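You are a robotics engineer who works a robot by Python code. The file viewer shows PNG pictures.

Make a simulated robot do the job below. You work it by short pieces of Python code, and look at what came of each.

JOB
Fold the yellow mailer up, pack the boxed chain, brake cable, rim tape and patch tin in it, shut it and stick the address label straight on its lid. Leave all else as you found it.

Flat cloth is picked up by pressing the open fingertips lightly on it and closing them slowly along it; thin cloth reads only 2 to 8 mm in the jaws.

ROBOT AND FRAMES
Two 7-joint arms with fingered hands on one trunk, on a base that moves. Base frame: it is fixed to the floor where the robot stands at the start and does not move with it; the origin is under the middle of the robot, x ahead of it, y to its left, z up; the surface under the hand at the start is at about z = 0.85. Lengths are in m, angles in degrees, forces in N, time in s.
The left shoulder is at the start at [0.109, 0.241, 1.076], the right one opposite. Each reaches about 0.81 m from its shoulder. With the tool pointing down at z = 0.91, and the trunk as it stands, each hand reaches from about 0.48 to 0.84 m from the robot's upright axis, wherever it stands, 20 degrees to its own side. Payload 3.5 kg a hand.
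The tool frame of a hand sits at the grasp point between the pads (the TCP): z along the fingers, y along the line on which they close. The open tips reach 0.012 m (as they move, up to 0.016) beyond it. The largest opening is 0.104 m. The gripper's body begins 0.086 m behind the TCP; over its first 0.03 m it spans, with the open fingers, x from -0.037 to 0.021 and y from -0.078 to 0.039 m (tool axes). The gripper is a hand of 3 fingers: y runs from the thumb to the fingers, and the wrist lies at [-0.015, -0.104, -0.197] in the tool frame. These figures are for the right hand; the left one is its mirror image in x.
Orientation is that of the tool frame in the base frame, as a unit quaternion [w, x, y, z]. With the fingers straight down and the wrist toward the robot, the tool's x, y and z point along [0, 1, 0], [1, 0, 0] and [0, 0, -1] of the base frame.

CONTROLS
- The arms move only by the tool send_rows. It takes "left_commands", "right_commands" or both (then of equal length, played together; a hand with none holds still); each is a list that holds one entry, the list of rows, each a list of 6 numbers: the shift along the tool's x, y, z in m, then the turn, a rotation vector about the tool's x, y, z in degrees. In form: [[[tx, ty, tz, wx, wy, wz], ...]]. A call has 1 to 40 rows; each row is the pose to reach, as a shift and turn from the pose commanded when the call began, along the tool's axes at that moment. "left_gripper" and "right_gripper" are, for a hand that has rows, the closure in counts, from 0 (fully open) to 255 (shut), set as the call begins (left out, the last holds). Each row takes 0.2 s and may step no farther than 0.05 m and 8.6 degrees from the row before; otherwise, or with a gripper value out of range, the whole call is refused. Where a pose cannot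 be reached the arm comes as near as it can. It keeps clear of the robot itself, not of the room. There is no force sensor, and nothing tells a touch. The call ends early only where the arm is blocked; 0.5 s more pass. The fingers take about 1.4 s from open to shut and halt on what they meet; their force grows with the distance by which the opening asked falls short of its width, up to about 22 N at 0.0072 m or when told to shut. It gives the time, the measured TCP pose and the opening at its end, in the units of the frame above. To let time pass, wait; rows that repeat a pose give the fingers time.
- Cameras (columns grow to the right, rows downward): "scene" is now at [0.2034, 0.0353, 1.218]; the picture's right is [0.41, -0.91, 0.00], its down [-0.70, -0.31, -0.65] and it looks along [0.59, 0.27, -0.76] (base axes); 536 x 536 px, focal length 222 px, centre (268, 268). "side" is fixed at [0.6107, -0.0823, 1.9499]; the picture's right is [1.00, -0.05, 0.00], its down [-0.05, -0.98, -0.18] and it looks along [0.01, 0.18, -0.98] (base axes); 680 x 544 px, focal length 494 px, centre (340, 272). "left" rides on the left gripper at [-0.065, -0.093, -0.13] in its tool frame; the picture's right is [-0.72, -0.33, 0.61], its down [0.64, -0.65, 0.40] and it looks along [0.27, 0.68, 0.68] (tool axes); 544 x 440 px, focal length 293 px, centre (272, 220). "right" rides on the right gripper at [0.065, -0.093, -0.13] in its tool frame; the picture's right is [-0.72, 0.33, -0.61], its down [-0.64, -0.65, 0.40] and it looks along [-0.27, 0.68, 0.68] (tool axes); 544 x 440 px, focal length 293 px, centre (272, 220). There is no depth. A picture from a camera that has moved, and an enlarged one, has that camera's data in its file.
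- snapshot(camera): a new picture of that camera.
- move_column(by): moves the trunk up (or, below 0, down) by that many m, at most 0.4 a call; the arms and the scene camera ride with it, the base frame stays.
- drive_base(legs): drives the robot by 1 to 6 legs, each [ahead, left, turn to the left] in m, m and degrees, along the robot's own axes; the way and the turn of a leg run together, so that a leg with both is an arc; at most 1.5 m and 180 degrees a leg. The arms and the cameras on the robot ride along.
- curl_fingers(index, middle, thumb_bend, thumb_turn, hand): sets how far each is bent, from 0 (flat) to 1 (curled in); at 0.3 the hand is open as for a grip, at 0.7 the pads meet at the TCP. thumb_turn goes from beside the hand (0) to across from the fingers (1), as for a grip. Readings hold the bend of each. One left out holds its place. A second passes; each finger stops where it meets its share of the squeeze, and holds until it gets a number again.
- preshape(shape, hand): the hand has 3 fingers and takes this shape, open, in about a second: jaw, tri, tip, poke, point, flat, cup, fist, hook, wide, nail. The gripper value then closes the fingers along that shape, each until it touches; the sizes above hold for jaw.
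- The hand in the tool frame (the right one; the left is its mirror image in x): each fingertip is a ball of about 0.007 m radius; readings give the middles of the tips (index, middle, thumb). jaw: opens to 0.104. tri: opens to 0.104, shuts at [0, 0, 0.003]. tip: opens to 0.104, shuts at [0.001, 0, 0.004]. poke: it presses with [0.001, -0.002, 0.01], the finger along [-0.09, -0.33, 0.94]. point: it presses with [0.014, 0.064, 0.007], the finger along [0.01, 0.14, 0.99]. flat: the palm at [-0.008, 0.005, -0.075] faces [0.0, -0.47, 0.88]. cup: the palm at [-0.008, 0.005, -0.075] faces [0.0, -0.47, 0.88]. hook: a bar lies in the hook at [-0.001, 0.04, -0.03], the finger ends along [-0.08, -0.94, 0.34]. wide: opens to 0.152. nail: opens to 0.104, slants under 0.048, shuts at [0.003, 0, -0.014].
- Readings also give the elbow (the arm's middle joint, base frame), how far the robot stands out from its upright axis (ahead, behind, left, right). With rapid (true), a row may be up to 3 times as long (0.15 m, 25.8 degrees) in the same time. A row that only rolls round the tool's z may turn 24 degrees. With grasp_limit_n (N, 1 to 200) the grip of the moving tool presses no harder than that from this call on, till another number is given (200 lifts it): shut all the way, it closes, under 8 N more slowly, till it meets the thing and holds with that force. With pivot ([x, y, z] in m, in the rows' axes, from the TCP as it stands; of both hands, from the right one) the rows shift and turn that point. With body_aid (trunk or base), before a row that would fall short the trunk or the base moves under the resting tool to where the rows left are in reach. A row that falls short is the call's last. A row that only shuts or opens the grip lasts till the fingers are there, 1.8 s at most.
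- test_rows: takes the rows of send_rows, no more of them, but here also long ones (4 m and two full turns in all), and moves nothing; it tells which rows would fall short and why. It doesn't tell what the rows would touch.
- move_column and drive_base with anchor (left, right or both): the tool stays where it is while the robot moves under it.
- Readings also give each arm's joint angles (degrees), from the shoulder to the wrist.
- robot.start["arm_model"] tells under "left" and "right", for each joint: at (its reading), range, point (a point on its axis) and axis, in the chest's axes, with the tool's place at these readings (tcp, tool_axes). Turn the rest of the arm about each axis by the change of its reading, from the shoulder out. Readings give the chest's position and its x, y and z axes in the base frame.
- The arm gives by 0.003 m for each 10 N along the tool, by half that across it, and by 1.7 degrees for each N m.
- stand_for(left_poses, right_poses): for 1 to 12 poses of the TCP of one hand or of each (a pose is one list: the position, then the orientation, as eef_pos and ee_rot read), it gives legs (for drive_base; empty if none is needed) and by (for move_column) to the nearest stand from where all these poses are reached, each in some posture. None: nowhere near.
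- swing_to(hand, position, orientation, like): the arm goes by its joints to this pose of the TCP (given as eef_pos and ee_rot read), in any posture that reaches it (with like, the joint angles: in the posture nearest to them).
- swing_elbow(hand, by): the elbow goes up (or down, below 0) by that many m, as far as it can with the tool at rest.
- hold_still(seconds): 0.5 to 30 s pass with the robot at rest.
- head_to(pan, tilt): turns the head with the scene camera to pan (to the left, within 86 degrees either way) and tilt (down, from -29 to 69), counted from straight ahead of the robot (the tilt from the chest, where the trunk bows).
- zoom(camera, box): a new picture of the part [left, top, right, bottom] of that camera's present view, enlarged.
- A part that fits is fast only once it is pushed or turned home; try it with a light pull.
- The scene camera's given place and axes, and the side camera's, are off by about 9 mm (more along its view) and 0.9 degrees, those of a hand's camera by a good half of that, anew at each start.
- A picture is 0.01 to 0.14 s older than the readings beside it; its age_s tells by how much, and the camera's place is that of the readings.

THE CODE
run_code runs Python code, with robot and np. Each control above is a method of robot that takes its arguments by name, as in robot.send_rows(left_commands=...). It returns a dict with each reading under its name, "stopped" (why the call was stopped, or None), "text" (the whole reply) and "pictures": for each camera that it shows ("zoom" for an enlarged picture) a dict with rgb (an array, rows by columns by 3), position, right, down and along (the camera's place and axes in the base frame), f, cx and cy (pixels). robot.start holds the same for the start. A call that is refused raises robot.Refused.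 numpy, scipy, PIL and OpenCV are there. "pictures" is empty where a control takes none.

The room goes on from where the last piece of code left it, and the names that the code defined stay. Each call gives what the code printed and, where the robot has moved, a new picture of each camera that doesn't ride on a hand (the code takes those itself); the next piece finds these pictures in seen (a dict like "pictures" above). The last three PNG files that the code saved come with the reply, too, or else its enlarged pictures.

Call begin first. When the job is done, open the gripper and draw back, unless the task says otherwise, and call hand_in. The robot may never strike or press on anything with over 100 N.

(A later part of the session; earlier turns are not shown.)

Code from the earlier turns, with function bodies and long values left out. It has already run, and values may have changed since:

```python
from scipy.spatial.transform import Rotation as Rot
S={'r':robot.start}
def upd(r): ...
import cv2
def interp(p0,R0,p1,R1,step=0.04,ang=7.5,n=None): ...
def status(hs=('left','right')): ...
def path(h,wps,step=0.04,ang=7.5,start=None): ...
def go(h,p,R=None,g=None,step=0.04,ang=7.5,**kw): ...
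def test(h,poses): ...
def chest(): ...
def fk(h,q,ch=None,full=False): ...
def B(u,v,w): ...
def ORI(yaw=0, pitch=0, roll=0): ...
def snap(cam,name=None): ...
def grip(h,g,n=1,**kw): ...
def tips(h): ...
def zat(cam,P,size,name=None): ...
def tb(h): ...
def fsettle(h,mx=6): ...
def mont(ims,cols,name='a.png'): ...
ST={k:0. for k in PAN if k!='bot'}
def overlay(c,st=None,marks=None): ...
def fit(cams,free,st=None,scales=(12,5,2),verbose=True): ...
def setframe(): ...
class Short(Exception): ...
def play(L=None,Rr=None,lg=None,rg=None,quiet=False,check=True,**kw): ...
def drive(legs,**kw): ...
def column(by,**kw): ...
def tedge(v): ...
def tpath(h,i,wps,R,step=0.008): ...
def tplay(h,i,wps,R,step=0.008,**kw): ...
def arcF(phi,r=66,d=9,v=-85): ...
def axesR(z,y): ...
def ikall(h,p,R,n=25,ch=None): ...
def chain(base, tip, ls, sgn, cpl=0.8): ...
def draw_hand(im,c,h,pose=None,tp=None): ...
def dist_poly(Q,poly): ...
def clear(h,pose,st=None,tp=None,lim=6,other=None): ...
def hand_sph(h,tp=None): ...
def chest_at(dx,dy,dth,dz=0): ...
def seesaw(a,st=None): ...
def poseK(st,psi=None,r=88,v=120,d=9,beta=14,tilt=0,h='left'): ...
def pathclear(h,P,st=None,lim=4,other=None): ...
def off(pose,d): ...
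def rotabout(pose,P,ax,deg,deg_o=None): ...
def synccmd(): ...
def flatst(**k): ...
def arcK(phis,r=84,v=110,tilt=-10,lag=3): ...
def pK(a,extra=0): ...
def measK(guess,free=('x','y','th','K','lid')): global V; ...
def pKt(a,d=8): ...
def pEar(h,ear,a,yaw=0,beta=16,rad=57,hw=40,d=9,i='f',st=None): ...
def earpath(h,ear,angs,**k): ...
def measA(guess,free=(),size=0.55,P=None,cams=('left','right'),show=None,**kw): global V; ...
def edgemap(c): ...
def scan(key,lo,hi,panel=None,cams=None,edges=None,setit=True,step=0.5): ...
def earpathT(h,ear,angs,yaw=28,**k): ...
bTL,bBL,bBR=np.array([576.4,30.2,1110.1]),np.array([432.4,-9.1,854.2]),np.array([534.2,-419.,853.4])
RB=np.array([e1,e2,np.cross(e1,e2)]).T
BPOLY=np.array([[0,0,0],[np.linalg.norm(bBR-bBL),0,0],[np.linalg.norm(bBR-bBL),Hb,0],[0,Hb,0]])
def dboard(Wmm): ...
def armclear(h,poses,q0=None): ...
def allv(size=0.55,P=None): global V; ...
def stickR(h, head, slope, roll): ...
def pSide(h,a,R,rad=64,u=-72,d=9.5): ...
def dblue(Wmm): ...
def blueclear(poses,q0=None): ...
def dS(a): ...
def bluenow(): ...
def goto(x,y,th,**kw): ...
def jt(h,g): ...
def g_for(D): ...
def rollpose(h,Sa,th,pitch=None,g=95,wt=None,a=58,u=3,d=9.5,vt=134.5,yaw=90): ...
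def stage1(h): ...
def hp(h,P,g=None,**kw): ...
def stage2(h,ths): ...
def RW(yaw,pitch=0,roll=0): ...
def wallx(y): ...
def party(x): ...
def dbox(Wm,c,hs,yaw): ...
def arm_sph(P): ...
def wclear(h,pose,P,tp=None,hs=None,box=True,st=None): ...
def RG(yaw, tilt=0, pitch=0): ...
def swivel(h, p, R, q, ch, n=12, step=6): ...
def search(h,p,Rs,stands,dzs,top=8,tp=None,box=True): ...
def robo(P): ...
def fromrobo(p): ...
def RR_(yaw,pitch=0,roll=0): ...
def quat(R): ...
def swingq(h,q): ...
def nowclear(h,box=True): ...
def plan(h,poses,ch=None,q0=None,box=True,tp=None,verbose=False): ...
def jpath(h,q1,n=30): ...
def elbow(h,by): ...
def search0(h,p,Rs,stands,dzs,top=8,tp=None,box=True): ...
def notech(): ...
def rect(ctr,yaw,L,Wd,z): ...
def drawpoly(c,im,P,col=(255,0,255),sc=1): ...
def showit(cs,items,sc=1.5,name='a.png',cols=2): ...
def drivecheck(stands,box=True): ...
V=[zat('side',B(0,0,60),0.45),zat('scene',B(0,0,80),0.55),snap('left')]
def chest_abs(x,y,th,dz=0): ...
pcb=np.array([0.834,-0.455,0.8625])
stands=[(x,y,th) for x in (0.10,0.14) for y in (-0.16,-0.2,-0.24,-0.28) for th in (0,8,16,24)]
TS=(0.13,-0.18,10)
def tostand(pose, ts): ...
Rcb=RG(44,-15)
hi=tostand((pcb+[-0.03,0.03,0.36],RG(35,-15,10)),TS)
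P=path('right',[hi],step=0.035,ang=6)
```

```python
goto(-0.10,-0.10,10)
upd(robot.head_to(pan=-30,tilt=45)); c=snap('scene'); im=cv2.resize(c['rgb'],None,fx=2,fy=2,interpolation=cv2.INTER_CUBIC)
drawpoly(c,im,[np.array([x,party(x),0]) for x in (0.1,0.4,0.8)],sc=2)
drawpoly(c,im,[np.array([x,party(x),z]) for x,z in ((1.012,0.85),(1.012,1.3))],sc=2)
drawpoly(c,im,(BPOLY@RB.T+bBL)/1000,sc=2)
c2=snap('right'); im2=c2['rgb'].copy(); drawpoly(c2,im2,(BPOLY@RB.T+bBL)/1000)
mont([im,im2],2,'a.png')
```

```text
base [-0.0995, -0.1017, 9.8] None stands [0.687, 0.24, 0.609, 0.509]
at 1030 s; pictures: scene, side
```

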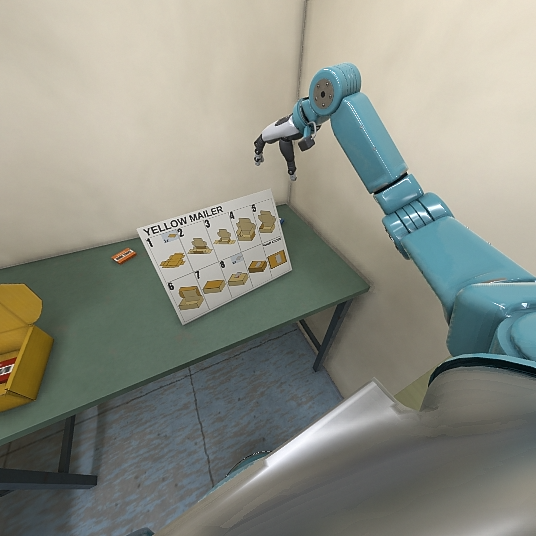

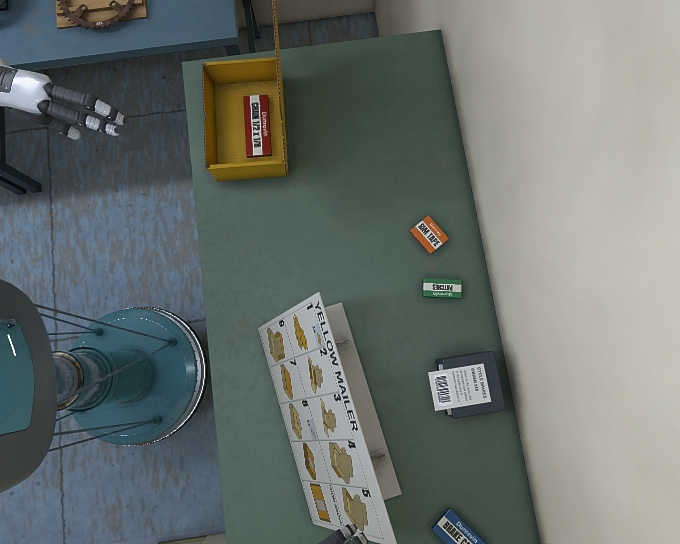

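View /workdir/runs/start0/a.png

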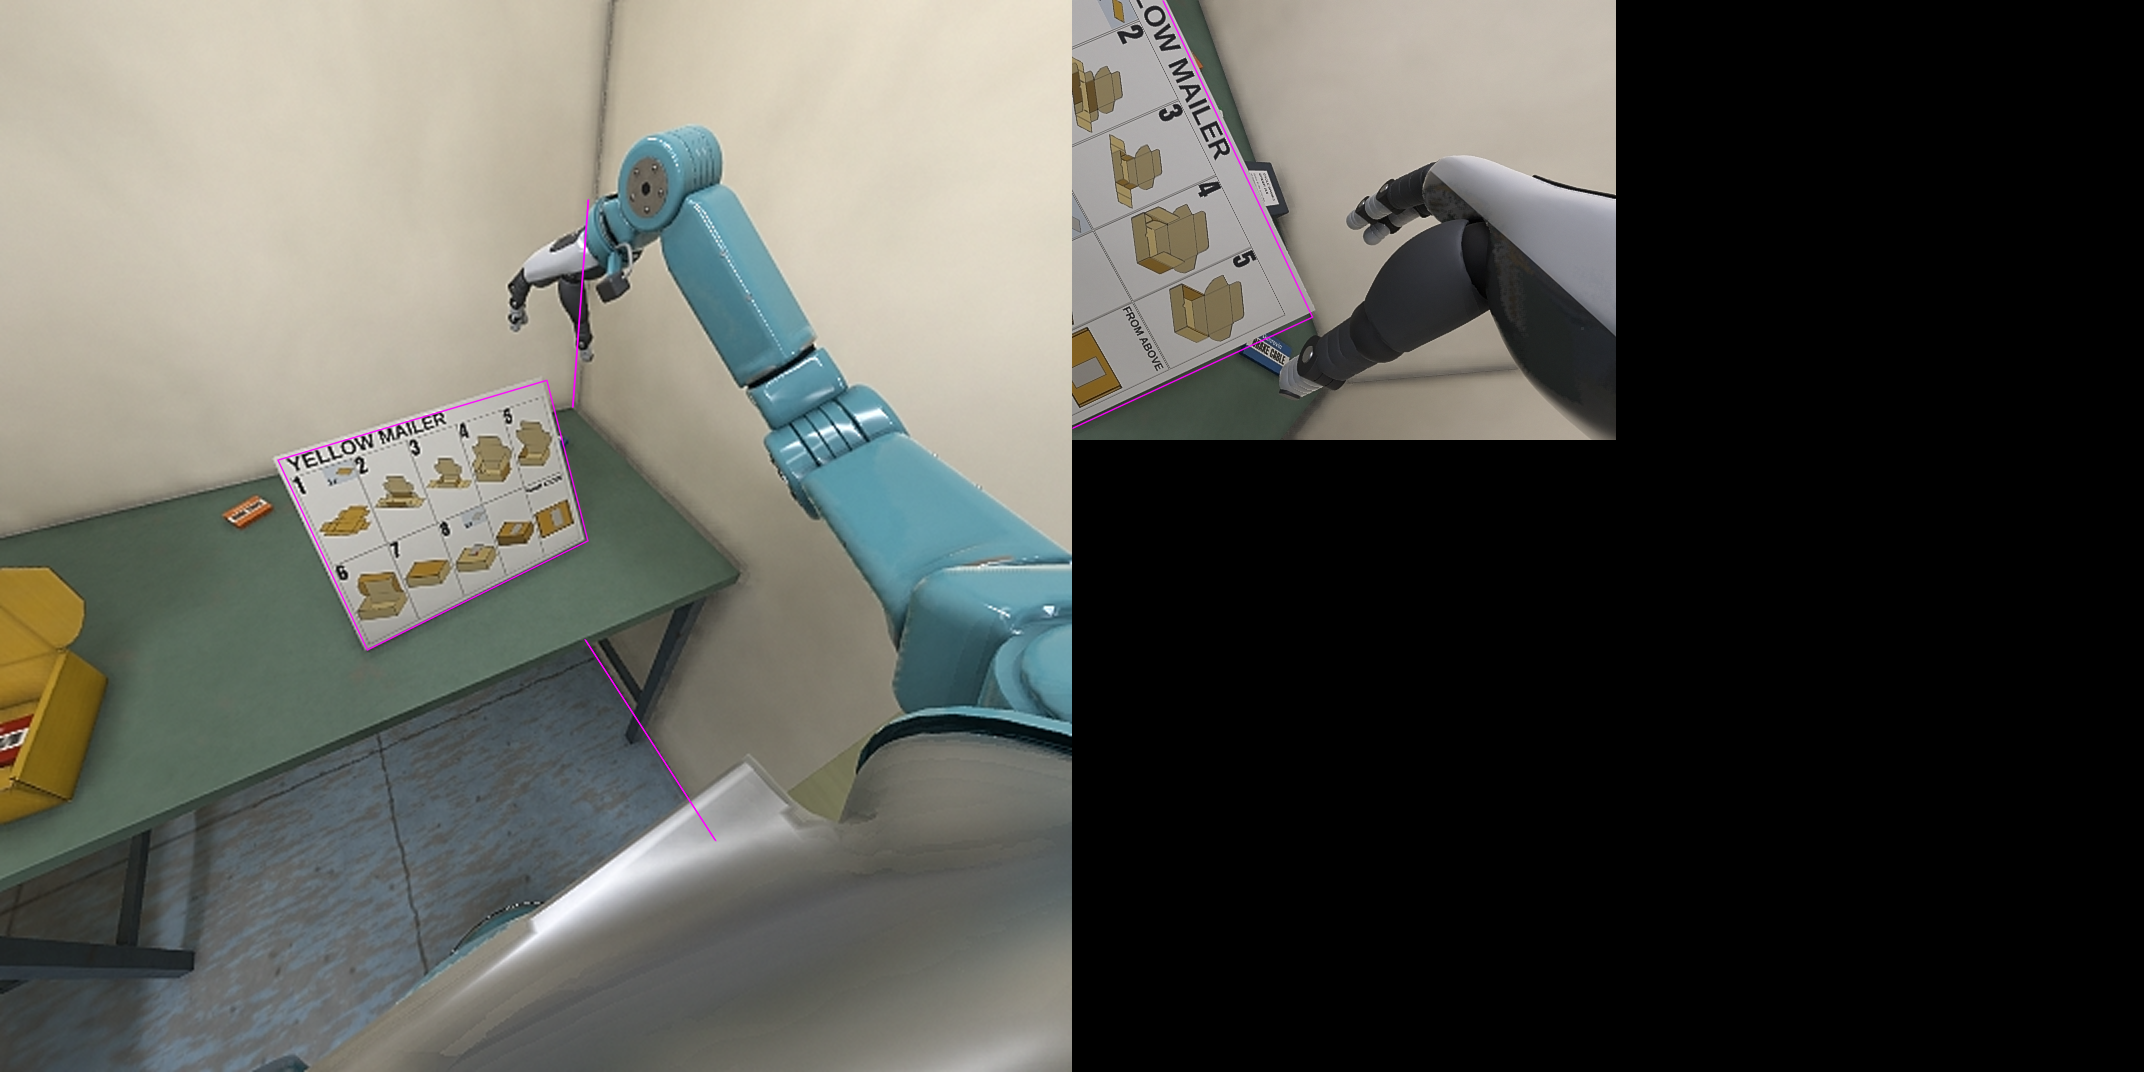

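```python
goto(-0.05,-0.155,10); goto(0.06,-0.155,10); print(nowclear('right',False)); goto(0.13,-0.155,10); print(nowclear('right',False))
column(-0.03); notech(); print(nowclear('right',False),nowclear('left'))
Pd=path('right',[(pcb+[0,0.01,0.28],Rcb),(pcb+[0,0,0.15],Rcb),(pcb+[0,0,0.08],Rcb),(pcb,Rcb)],step=0.04,ang=6)
print(plan('right',Pd,box=False,verbose=True),test('right',Pd))
```

```text
base [-0.047, -0.1551, 9.8] None stands [0.688, 0.24, 0.608, 0.51]
base [0.0567, -0.1525, 9.9] None stands [0.687, 0.24, 0.608, 0.51]
({'board': 102, 'wall': 204, 'part': 62, 'disp': 306, 'table': 315}, array([ 0.394, -0.539,  1.226]))
base [0.1334, -0.1522, 9.9] None stands [0.689, 0.24, 0.608, 0.51]
({'board': 127, 'wall': 128, 'part': 52, 'disp': 303, 'table': 315}, array([ 0.467, -0.54 ,  1.226]))
chest [0.1605, -0.1523, 1.262] None
({'board': 108, 'wall': 129, 'part': 56, 'disp': 278, 'table': 273}, array([ 0.473, -0.535,  1.184])) ({'board': 224, 'wall': 389, 'part': 708, 'disp': 492, 'table': 372, 'box': 160}, array([0.038, 0.362, 1.34 ]))
[ 0.818 -0.423  1.168] {'board': 122, 'wall': 114, 'part': 61, 'disp': 265, 'table': 282} [ 72.  40. -25.  74.  55. -84. -25.] [ 0.48 -0.53  1.19] 0.1
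[ 0.834 -0.445  1.142] {'board': 137, 'wall': 101, 'part': 72, 'disp': 256, 'table': 295} [ 76.  38. -28.  61.  56. -83. -36.] [ 0.49 -0.52  1.21] 0.0
[ 0.834 -0.448  1.11 ] {'board': 108, 'wall': 101, 'part': 67, 'disp': 235, 'table': 277} [ 72.  39. -27.  63.  56. -80. -36.] [ 0.48 -0.52  1.19] 0.0
[ 0.834 -0.45   1.078] {'board': 82, 'wall': 101, 'part': 65, 'disp': 218, 'table': 260} [ 67.  39. -27.  63.  56. -77. -37.] [ 0.47 -0.53  1.17] 0.0
[ 0.834 -0.452  1.045] {'board': 61, 'wall': 101, 'part': 65, 'disp': 205, 'table': 246} [ 64.  39. -27.  63.  56. -73. -38.] [ 0.47 -0.53  1.16] 0.0
[ 0.834 -0.455  1.012] {'board': 49, 'wall': 102, 'part': 66, 'disp': 193, 'table': 221} [ 60.  39. -26.  61.  56. -69. -40.] [ 0.46 -0.53  1.14] 0.0
[ 0.834 -0.455  0.978] {'board': 47, 'wall': 102, 'part': 70, 'disp': 183, 'table': 186} [ 57.  38. -26.  59.  56. -65. -41.] [ 0.46 -0.52  1.13] 0.1
[ 0.834 -0.455  0.942] {'board': 49, 'wall': 102, 'part': 71, 'disp': 176, 'table': 151} [ 55.  37. -26.  56.  56. -60. -44.] [ 0.45 -0.52  1.12] 0.1
[ 0.834 -0.455  0.903] {'board': 55, 'wall': 102, 'part': 71, 'disp': 174, 'table': 111} [ 53.  34. -26.  50.  57. -55. -48.] [ 0.45 -0.51  1.11] 0.2
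[ 0.834 -0.455  0.862] {'board': 55, 'wall': 102, 'part': 71, 'disp': 174, 'table': 71} [ 53.  31. -26.  41.  59. -49. -55.] [ 0.46 -0.49  1.1 ] 0.0
({'board': 47, 'wall': 101, 'part': 61, 'disp': 174, 'table': 71}, np.float64(0.2), array([ 53.,  31., -26.,  41.,  59., -49., -55.]), array([ 0.46, -0.49,  1.1 ])) every row is in reach
right fingertips at the last pose, as now bent (base frame): [[0.867, -0.414, 0.856], [0.879, -0.426, 0.861], [0.794, -0.493, 0.859]]
at 1036 s; pictures: scene, side
```

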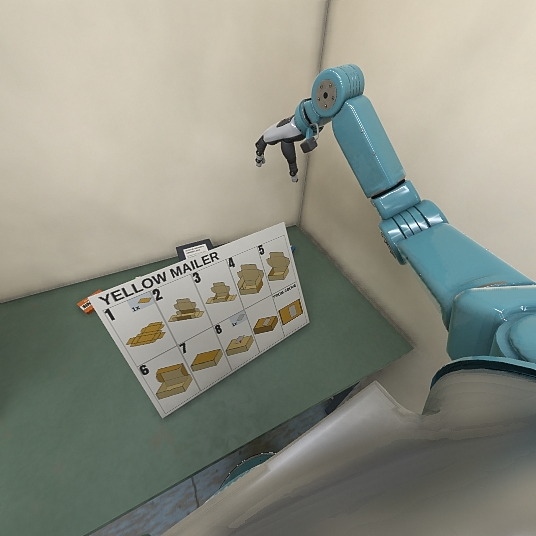

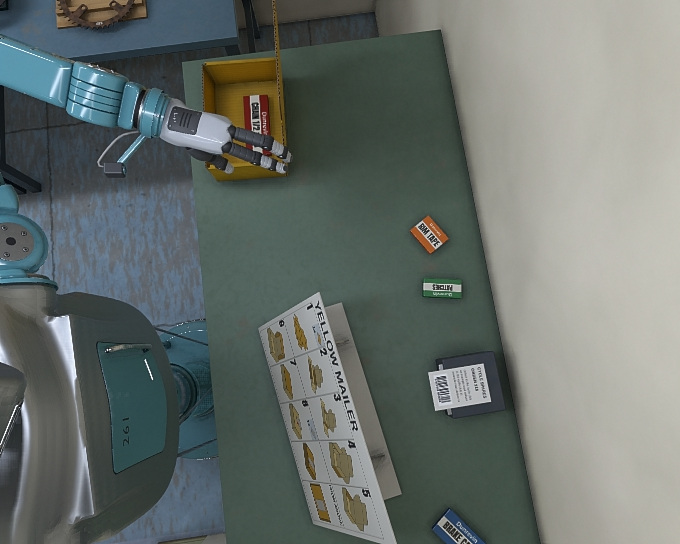

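```python
Rcb=RG(44,-9)
Pd=path('right',[(pcb+[0,0.01,0.28],RG(44,-13)),(pcb+[0,0,0.17],RG(44,-11))],step=0.025,ang=4); print(plan('right',Pd,box=False)); hp('right',Pd); print(nowclear('right',False))
Pd=path('right',[(pcb+[0,0,0.07],Rcb)],step=0.02,ang=4); print(plan('right',Pd+[(pcb,Rcb)],box=False)); hp('right',Pd); print(nowclear('right',False))
c=snap('right'); showit([c,snap('scene')],[(pcb,-46,0.109,0.0545,0.862)])
```

```text
({'board': 66, 'wall': 100, 'part': 59, 'disp': 202, 'table': 243}, np.float64(0.1), array([ 65.,  38., -26.,  57.,  58., -73., -41.]), array([ 0.47, -0.52,  1.16]))
 R p=[ 0.8323 -0.4551  1.0326] err=[-1.7 -0.1  0.1]mm 0.3deg gap=0.0925 J=[64.3, 38.0, -25.0, 56.9, 57.9, -73.5, -41.0]
({'board': 65, 'wall': 103, 'part': 60, 'disp': 202, 'table': 243}, array([ 0.472, -0.522,  1.158]))
({'board': 56, 'wall': 101, 'part': 55, 'disp': 177, 'table': 74}, np.float64(0.1), array([ 61.,  28., -23.,  26.,  63., -53., -64.]), array([ 0.48, -0.47,  1.13]))
 R p=[ 0.8337 -0.4565  0.9321] err=[-0.3 -1.5 -0.4]mm 0.1deg gap=0.0925 J=[58.6, 33.5, -23.7, 44.7, 59.8, -62.4, -50.7]
({'board': 62, 'wall': 101, 'part': 54, 'disp': 179, 'table': 143}, array([ 0.468, -0.503,  1.129]))
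at 1040 s; pictures: scene, side, a.png
```

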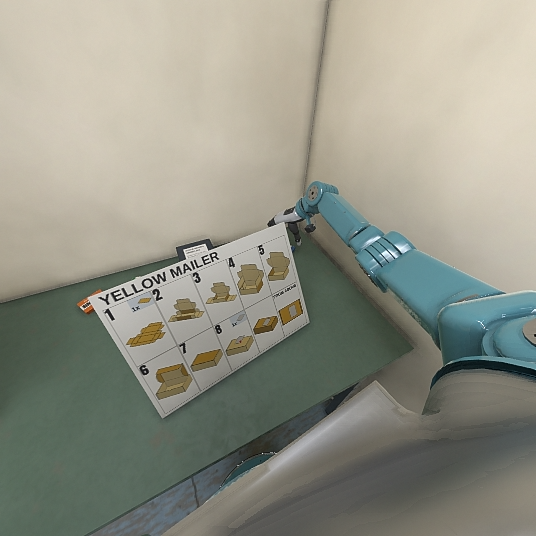

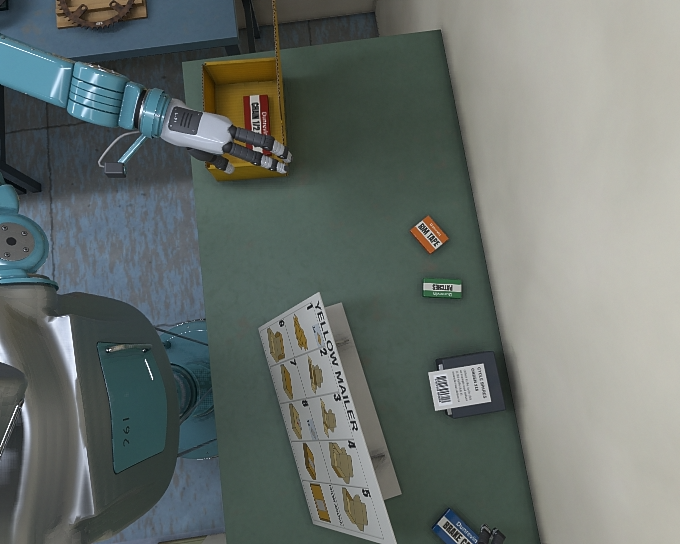

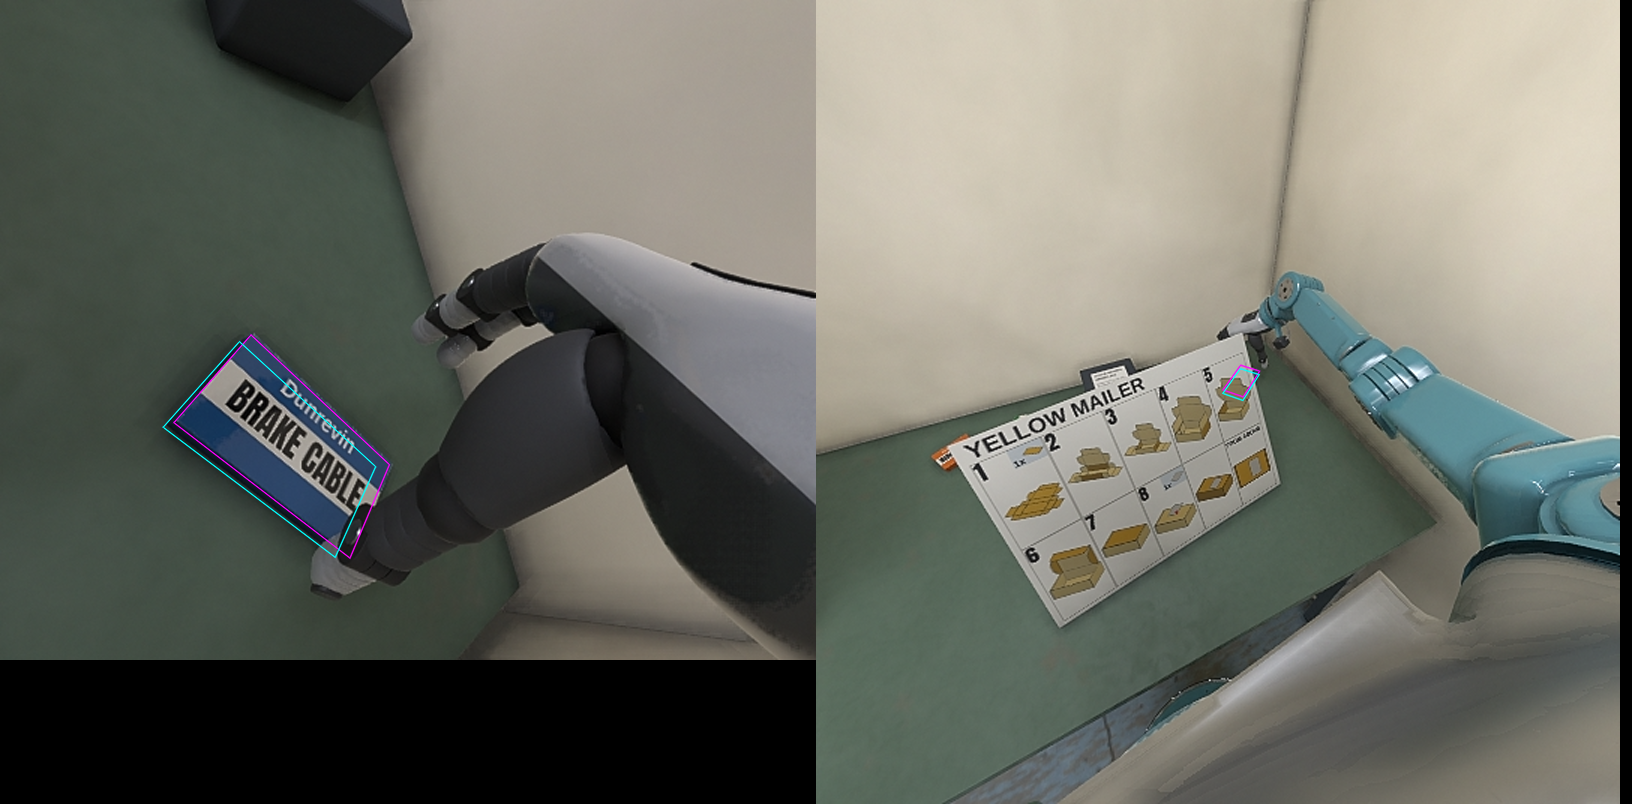

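```python
pg=pcb+[0.0005,0,0.0005]
go('right',pg+[0,0,0.025],Rcb,step=0.015); go('right',pg,Rcb,step=0.006); print(tips('right'),nowclear('right',False))
grip('right',115,2); fsettle('right'); status(['right'])
grip('right',175,2,grasp_limit_n=14); fsettle('right'); status(['right']); print(tips('right'))
go('right',pg+[0,0,0.03],Rcb,step=0.005); print(tips('right'))
mont([snap('right'),zat('side',pg,0.3)],2,'a.png')
```

```text
R p=[ 0.8328 -0.454   0.8866] err=[-1.7  1.  -1.4]mm 0.2deg gap=0.0925 J=[58.5, 30.1, -22.9, 35.1, 60.9, -56.5, -58.0]
 R p=[ 0.8332 -0.4551  0.8623] err=[-1.3 -0.1 -0.7]mm 0.1deg gap=0.0925 J=[60.8, 27.1, -22.0, 25.0, 62.4, -52.5, -65.3]
[[ 0.8667 -0.4142  0.8582]
 [ 0.8798 -0.426   0.86  ]
 [ 0.7941 -0.4928  0.8597]] ({'board': 58, 'wall': 102, 'part': 55, 'disp': 177, 'table': 73}, array([ 0.481, -0.471,  1.129]))
 R p=[ 0.8332 -0.4551  0.8627] err=[-1.3 -0.1 -0.3]mm 0.3deg gap=0.0578 J=[60.7, 27.1, -22.0, 25.1, 62.4, -52.5, -65.2]
 R p=[ 0.8329 -0.4537  0.8626] err=[-1.6  1.3 -0.4]mm 0.3deg gap=0.0489 J=[60.7, 27.1, -21.9, 25.2, 62.4, -52.5, -65.2]
[[ 0.8531 -0.4283  0.8583]
 [ 0.8642 -0.4392  0.8602]
 [ 0.8102 -0.4761  0.8593]]
 R p=[ 0.8343 -0.4544  0.8911] err=[-0.2  0.6 -1.9]mm 0.3deg gap=0.0483 J=[58.3, 30.4, -22.7, 36.5, 60.3, -57.3, -56.9]
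[[ 0.8545 -0.429   0.8866]
 [ 0.8656 -0.44    0.8886]
 [ 0.8116 -0.4768  0.8879]]
at 1048 s; pictures: scene, side, a.png
```

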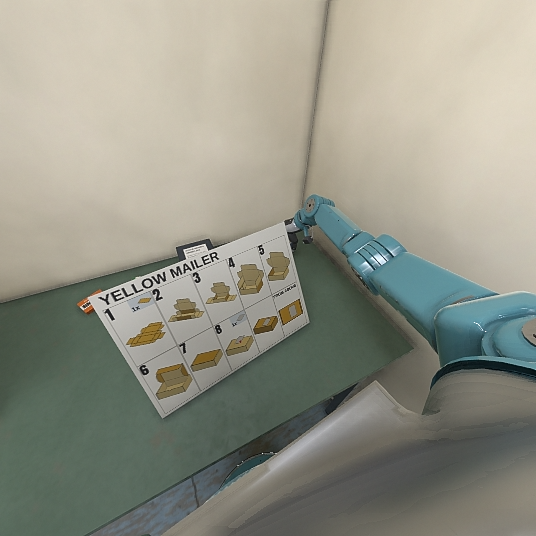

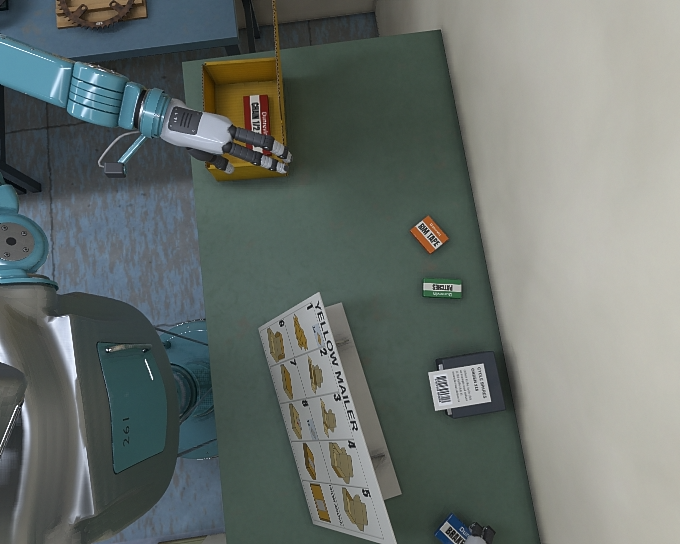

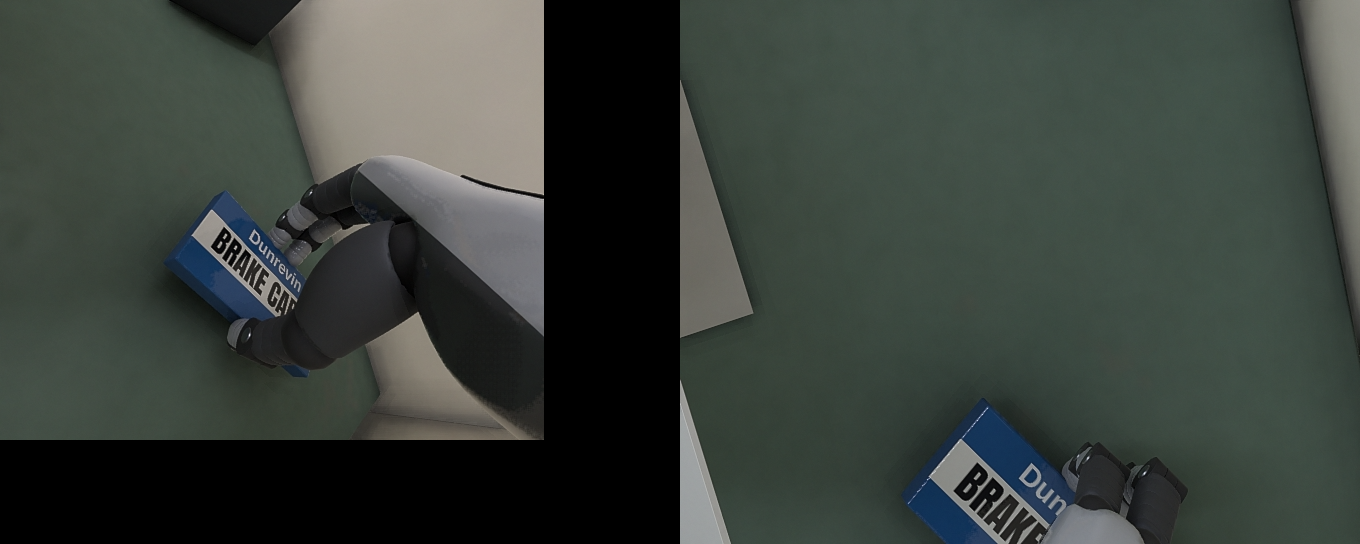

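```python
Pd=path('right',[(pcb+[0,0,0.17],Rcb),(pcb+[0,0.015,0.28],Rcb),(pcb+[-0.01,0.045,0.345],Rcb)],step=0.02,ang=4); r_=plan('right',Pd,box=False); print(r_)
assert min(r_[0].values())>30
hp('right',Pd); print(nowclear('right',False))
drivecheck([(0.13-t,-0.152-t*0.17+t*0.3,10) for t in (0.05,0.1,0.15,0.2,0.25)]+[(-0.12,y,10) for y in (-0.05,0.05)])
```

```text
({'board': 58, 'wall': 106, 'part': 55, 'disp': 182, 'table': 124}, np.float64(0.0), array([ 87.,  33., -27.,  54.,  55., -92., -32.]), array([ 0.51, -0.49,  1.25]))
 R p=[ 0.8235 -0.4093  1.2068] err=[-0.5  0.7 -0.7]mm 0.3deg gap=0.0483 J=[87.2, 33.2, -28.6, 54.5, 56.2, -92.0, -32.0]
({'board': 150, 'wall': 114, 'part': 96, 'disp': 292, 'table': 339}, array([ 0.503, -0.493,  1.25 ]))
[ 0.08  -0.146 10.   ] [('left', array([0.44, 0.22, 1.24]), 'box', 177), ('right', array([ 0.77, -0.4 ,  1.21]), 'board', 112)]
[ 0.03  -0.139 10.   ] [('left', array([0.39, 0.23, 1.24]), 'box', 187), ('right', array([ 0.72, -0.39,  1.21]), 'board', 89)]
[-0.02  -0.132 10.   ] [('left', array([0.34, 0.24, 1.24]), 'box', 208), ('right', array([ 0.67, -0.38,  1.21]), 'board', 83)]
[-0.07  -0.126 10.   ] [('left', array([0.29, 0.24, 1.24]), 'box', 238), ('right', array([ 0.62, -0.38,  1.21]), 'board', 85)]
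[-0.12 -0.12 10.  ] [('left', array([0.24, 0.25, 1.24]), 'box', 273), ('right', array([ 0.57, -0.37,  1.21]), 'board', 104)]
[-0.12 -0.05 10.  ] [('left', array([0.24, 0.32, 1.24]), 'box', 253), ('right', array([ 0.57, -0.3 ,  1.21]), 'board', 95)]
[-0.12  0.05 10.  ] [('left', array([0.24, 0.42, 1.24]), 'box', 245), ('right', array([ 0.57, -0.2 ,  1.21]), 'board', 86)]
at 1052 s; pictures: scene, side
```

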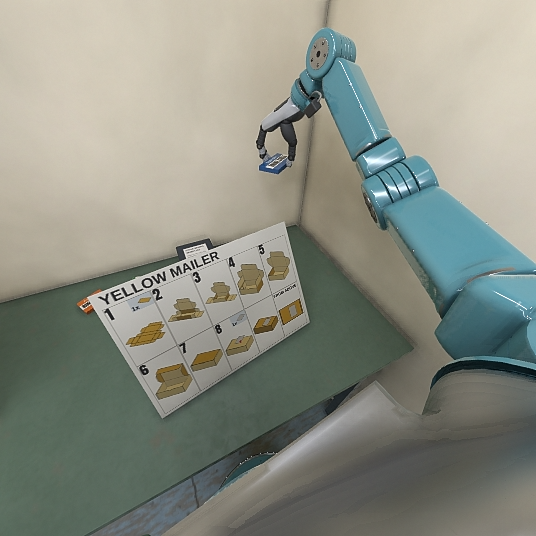

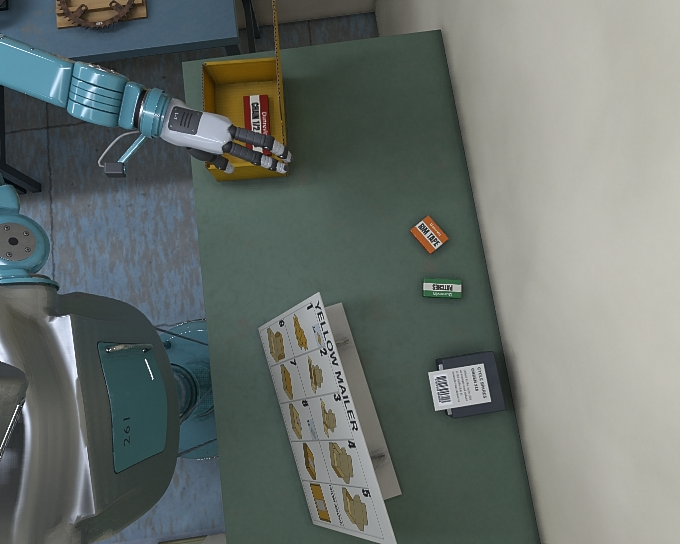

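```python
goto(-0.11,-0.11,10); goto(-0.11,0.12,10)
upd(robot.head_to(pan=15,tilt=45))
P=path('right',[(fromrobo([0.52,-0.06,1.21]),RW(15,0,-9))],step=0.025,ang=4); r_=plan('right',P); print(r_); assert min(r_[0].values())>40
hp('right',P)
drivecheck([(-0.11,0.2,10),(-0.11,0.3,10),(-0.11,0.3,20)])
tgt=[(B(-10,0,200),ORI(0,0,-9)),(B(18,0,30),ORI(0,0,-9))]
for ts in ((-0.11,0.3,20),(-0.11,0.3,14)):
    ch=chest_abs(*ts); p_,R_=fk('right',np.array(S['r']['right_joint angles'],float),ch)
    print(plan('right',path('right',tgt,start=(p_,R_)),ch=ch,q0=S['r']['right_joint angles']))
```

```text
base [-0.1183, -0.1114, 9.8] None stands [0.7, 0.24, 0.601, 0.473]
base [-0.1046, 0.1173, 9.8] None stands [0.703, 0.24, 0.6, 0.474]
({'board': 83, 'wall': 336, 'part': 393, 'disp': 313, 'table': 300, 'box': 196}, np.float64(0.0), array([  92.,   13.,  -58.,   95.,   48., -113.,   53.]), array([ 0.29, -0.1 ,  1.26]))
 R p=[0.4175 0.1497 1.2087] err=[-0.5  2.8 -1.3]mm 0.3deg gap=0.0483 J=[95.9, 14.5, -63.3, 94.4, 52.9, -109.3, 56.2]
[-0.11  0.2  10.  ] [('left', array([0.25, 0.57, 1.24]), 'box', 232), ('right', array([0.41, 0.23, 1.21]), 'box', 134)]
[-0.11  0.3  10.  ] [('left', array([0.25, 0.67, 1.24]), 'box', 251), ('right', array([0.41, 0.33, 1.21]), 'box', 82)]
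[-0.11  0.3  20.  ] [('left', array([0.18, 0.72, 1.24]), 'box', 332), ('right', array([0.4 , 0.42, 1.21]), 'box', 84)]
({'board': 264, 'wall': 419, 'part': 724, 'disp': 561, 'table': 91, 'box': 5}, np.float64(0.1), array([ 69.,   0., -86.,  62.,  27., -85.,  82.]), array([0.27, 0.21, 1.13]))
({'board': 268, 'wall': 419, 'part': 714, 'disp': 565, 'table': 91, 'box': 5}, np.float64(0.1), array([ 70., -10., -87.,  50.,  28., -79.,  78.]), array([0.24, 0.22, 1.14]))
at 1060 s; pictures: scene, side
```

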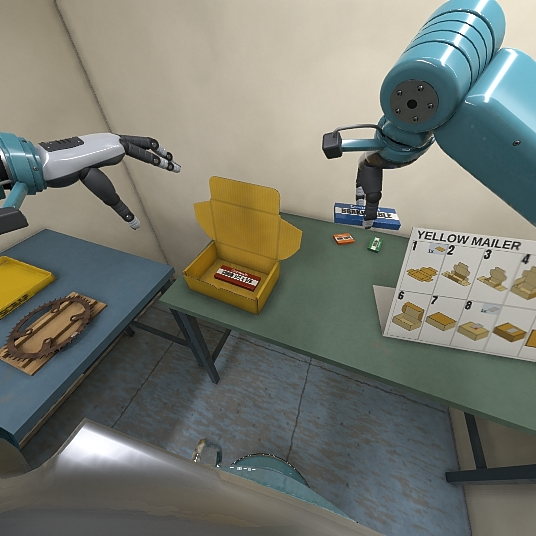

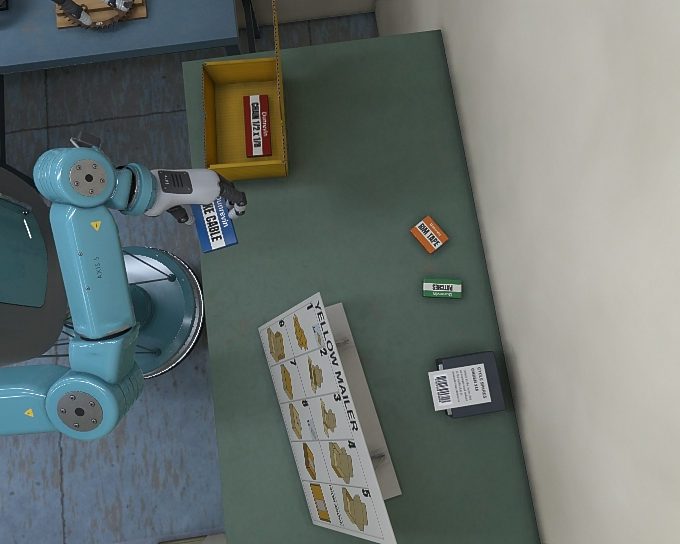

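```python
goto(-0.10,0.29,18)
P=path('right',[(B(-15,-26,200),ORI(0,0,-9))],step=0.025,ang=4); r_=plan('right',P); print(r_); assert min(r_[0].values())>30
hp('right',P)
upd(robot.head_to(pan=0,tilt=50))
chn=B(20,0,0); V=[zat('side',B(0,0,60),0.4),zat('scene',B(0,0,40),0.4),snap('right')]
showit([dict(v,rgb=overlay(v)) for v in V],[(chn,ST['th']+90,0.149,0.0573,0.8665)],sc=1)
```

```text
base [-0.102, 0.2878, 17.5] None stands [0.589, 0.24, 0.6, 0.359]
({'board': 252, 'wall': 446, 'part': 708, 'disp': 548, 'table': 261, 'box': 49}, np.float64(0.0), array([  82.,    4.,  -77.,   85.,   37., -109.,   81.]), array([0.3 , 0.17, 1.2 ]))
 R p=[0.4022 0.437  1.0498] err=[-1.1 -0.5 -0.2]mm 0.2deg gap=0.0482 J=[91.5, 4.9, -88.8, 85.1, 49.9, -101.6, 89.3]
at 1066 s; pictures: scene, side, a.png
```

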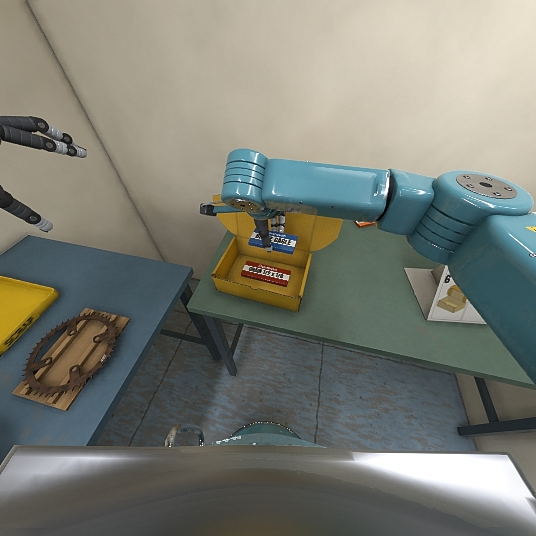

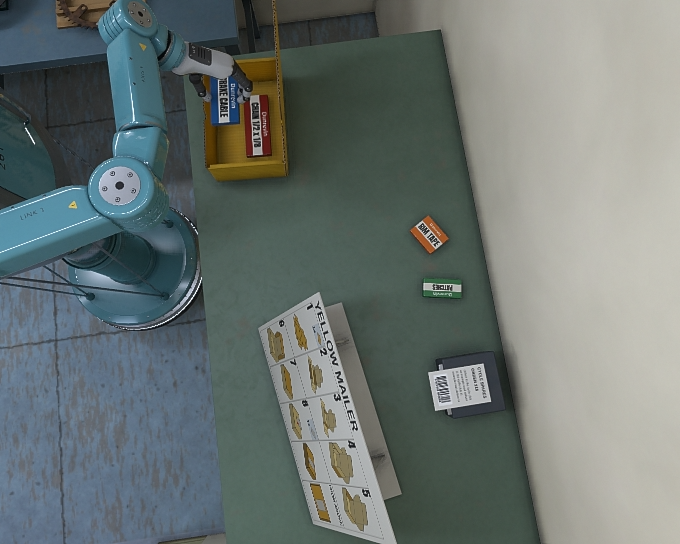

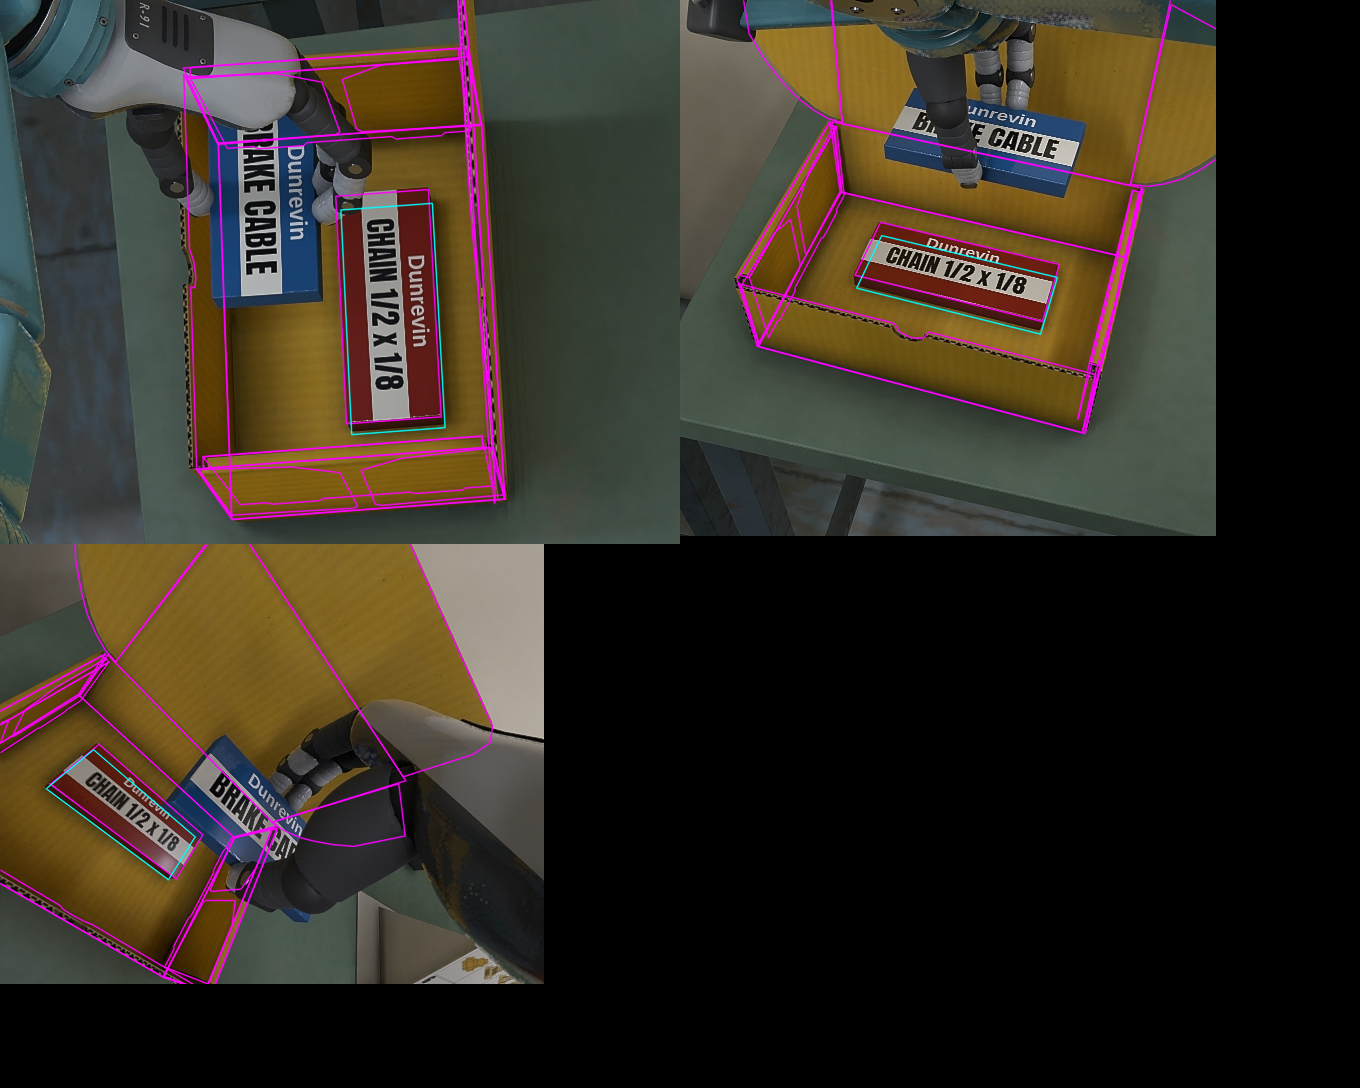

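```python
Rp=ORI(0,0,-9)
P=path('right',[(B(3,-26,120),Rp),(B(14,-26,50),Rp)],step=0.015)+interp(B(14,-26,50),Rp,B(14,-26,29.5),Rp,0.003,3)
pc_=pathclear('right',P,lim=12); print(plan('right',P),pc_); assert min(list(pc_.values())+[99])>3
hp('right',P); print(tb('right'))
grip('right',100,2,grasp_limit_n=200); fsettle('right'); status(['right'])
go('right',B(10,-26,65),Rp,step=0.008); go('right',B(-20,-40,170),Rp,step=0.03); go('right',B(-60,-150,230),ORI(25,0,0),g=60)
V=[zat('side',B(0,0,60),0.4),zat('scene',B(0,0,40),0.4),snap('right')]; mont(V,2,'a.png')
```

```text
({'board': 261, 'wall': 423, 'part': 707, 'disp': 555, 'table': 91, 'box': 8}, np.float64(0.0), array([ 76.,   0., -99.,  65.,  38., -81.,  90.]), array([0.28, 0.19, 1.16])) {'mid1-lid': 8.5, 'mid1-K': 8.0, 'mid2-K': 8.5, 'mid2-lid': 9.0}
 R p=[0.4319 0.4388 0.8802] err=[-0.4  0.5  0.7]mm 0.3deg gap=0.0486 J=[75.1, 0.5, -97.9, 65.7, 36.5, -82.0, 89.6]
[[ 45.3 -19.8  25.7]
 [ 45.6 -37.6  28.4]
 [-18.4 -26.4  28.1]]
 R p=[0.4319 0.4387 0.8797] err=[-0.4  0.4  0.2]mm 0.2deg gap=0.0642 J=[75.1, 0.5, -97.9, 65.6, 36.5, -82.0, 89.6]
 R p=[0.4283 0.4377 0.916 ] err=[-0.  -0.5  1. ]mm 0.3deg gap=0.0642 J=[78.9, 2.3, -97.0, 71.5, 39.4, -86.3, 90.0]
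 R p=[0.3992 0.4233 1.019 ] err=[ 0.5 -0.  -1. ]mm 0.1deg gap=0.0642 J=[87.9, 7.6, -90.0, 89.3, 46.7, -101.1, 91.5]
 R p=[0.3624 0.3126 1.0797] err=[ 0.5  0.4 -0.3]mm 0.4deg gap=0.0809 J=[90.4, 42.4, -81.9, 127.5, 54.3, -86.5, 75.4]
at 1076 s; pictures: scene, side, a.png
```

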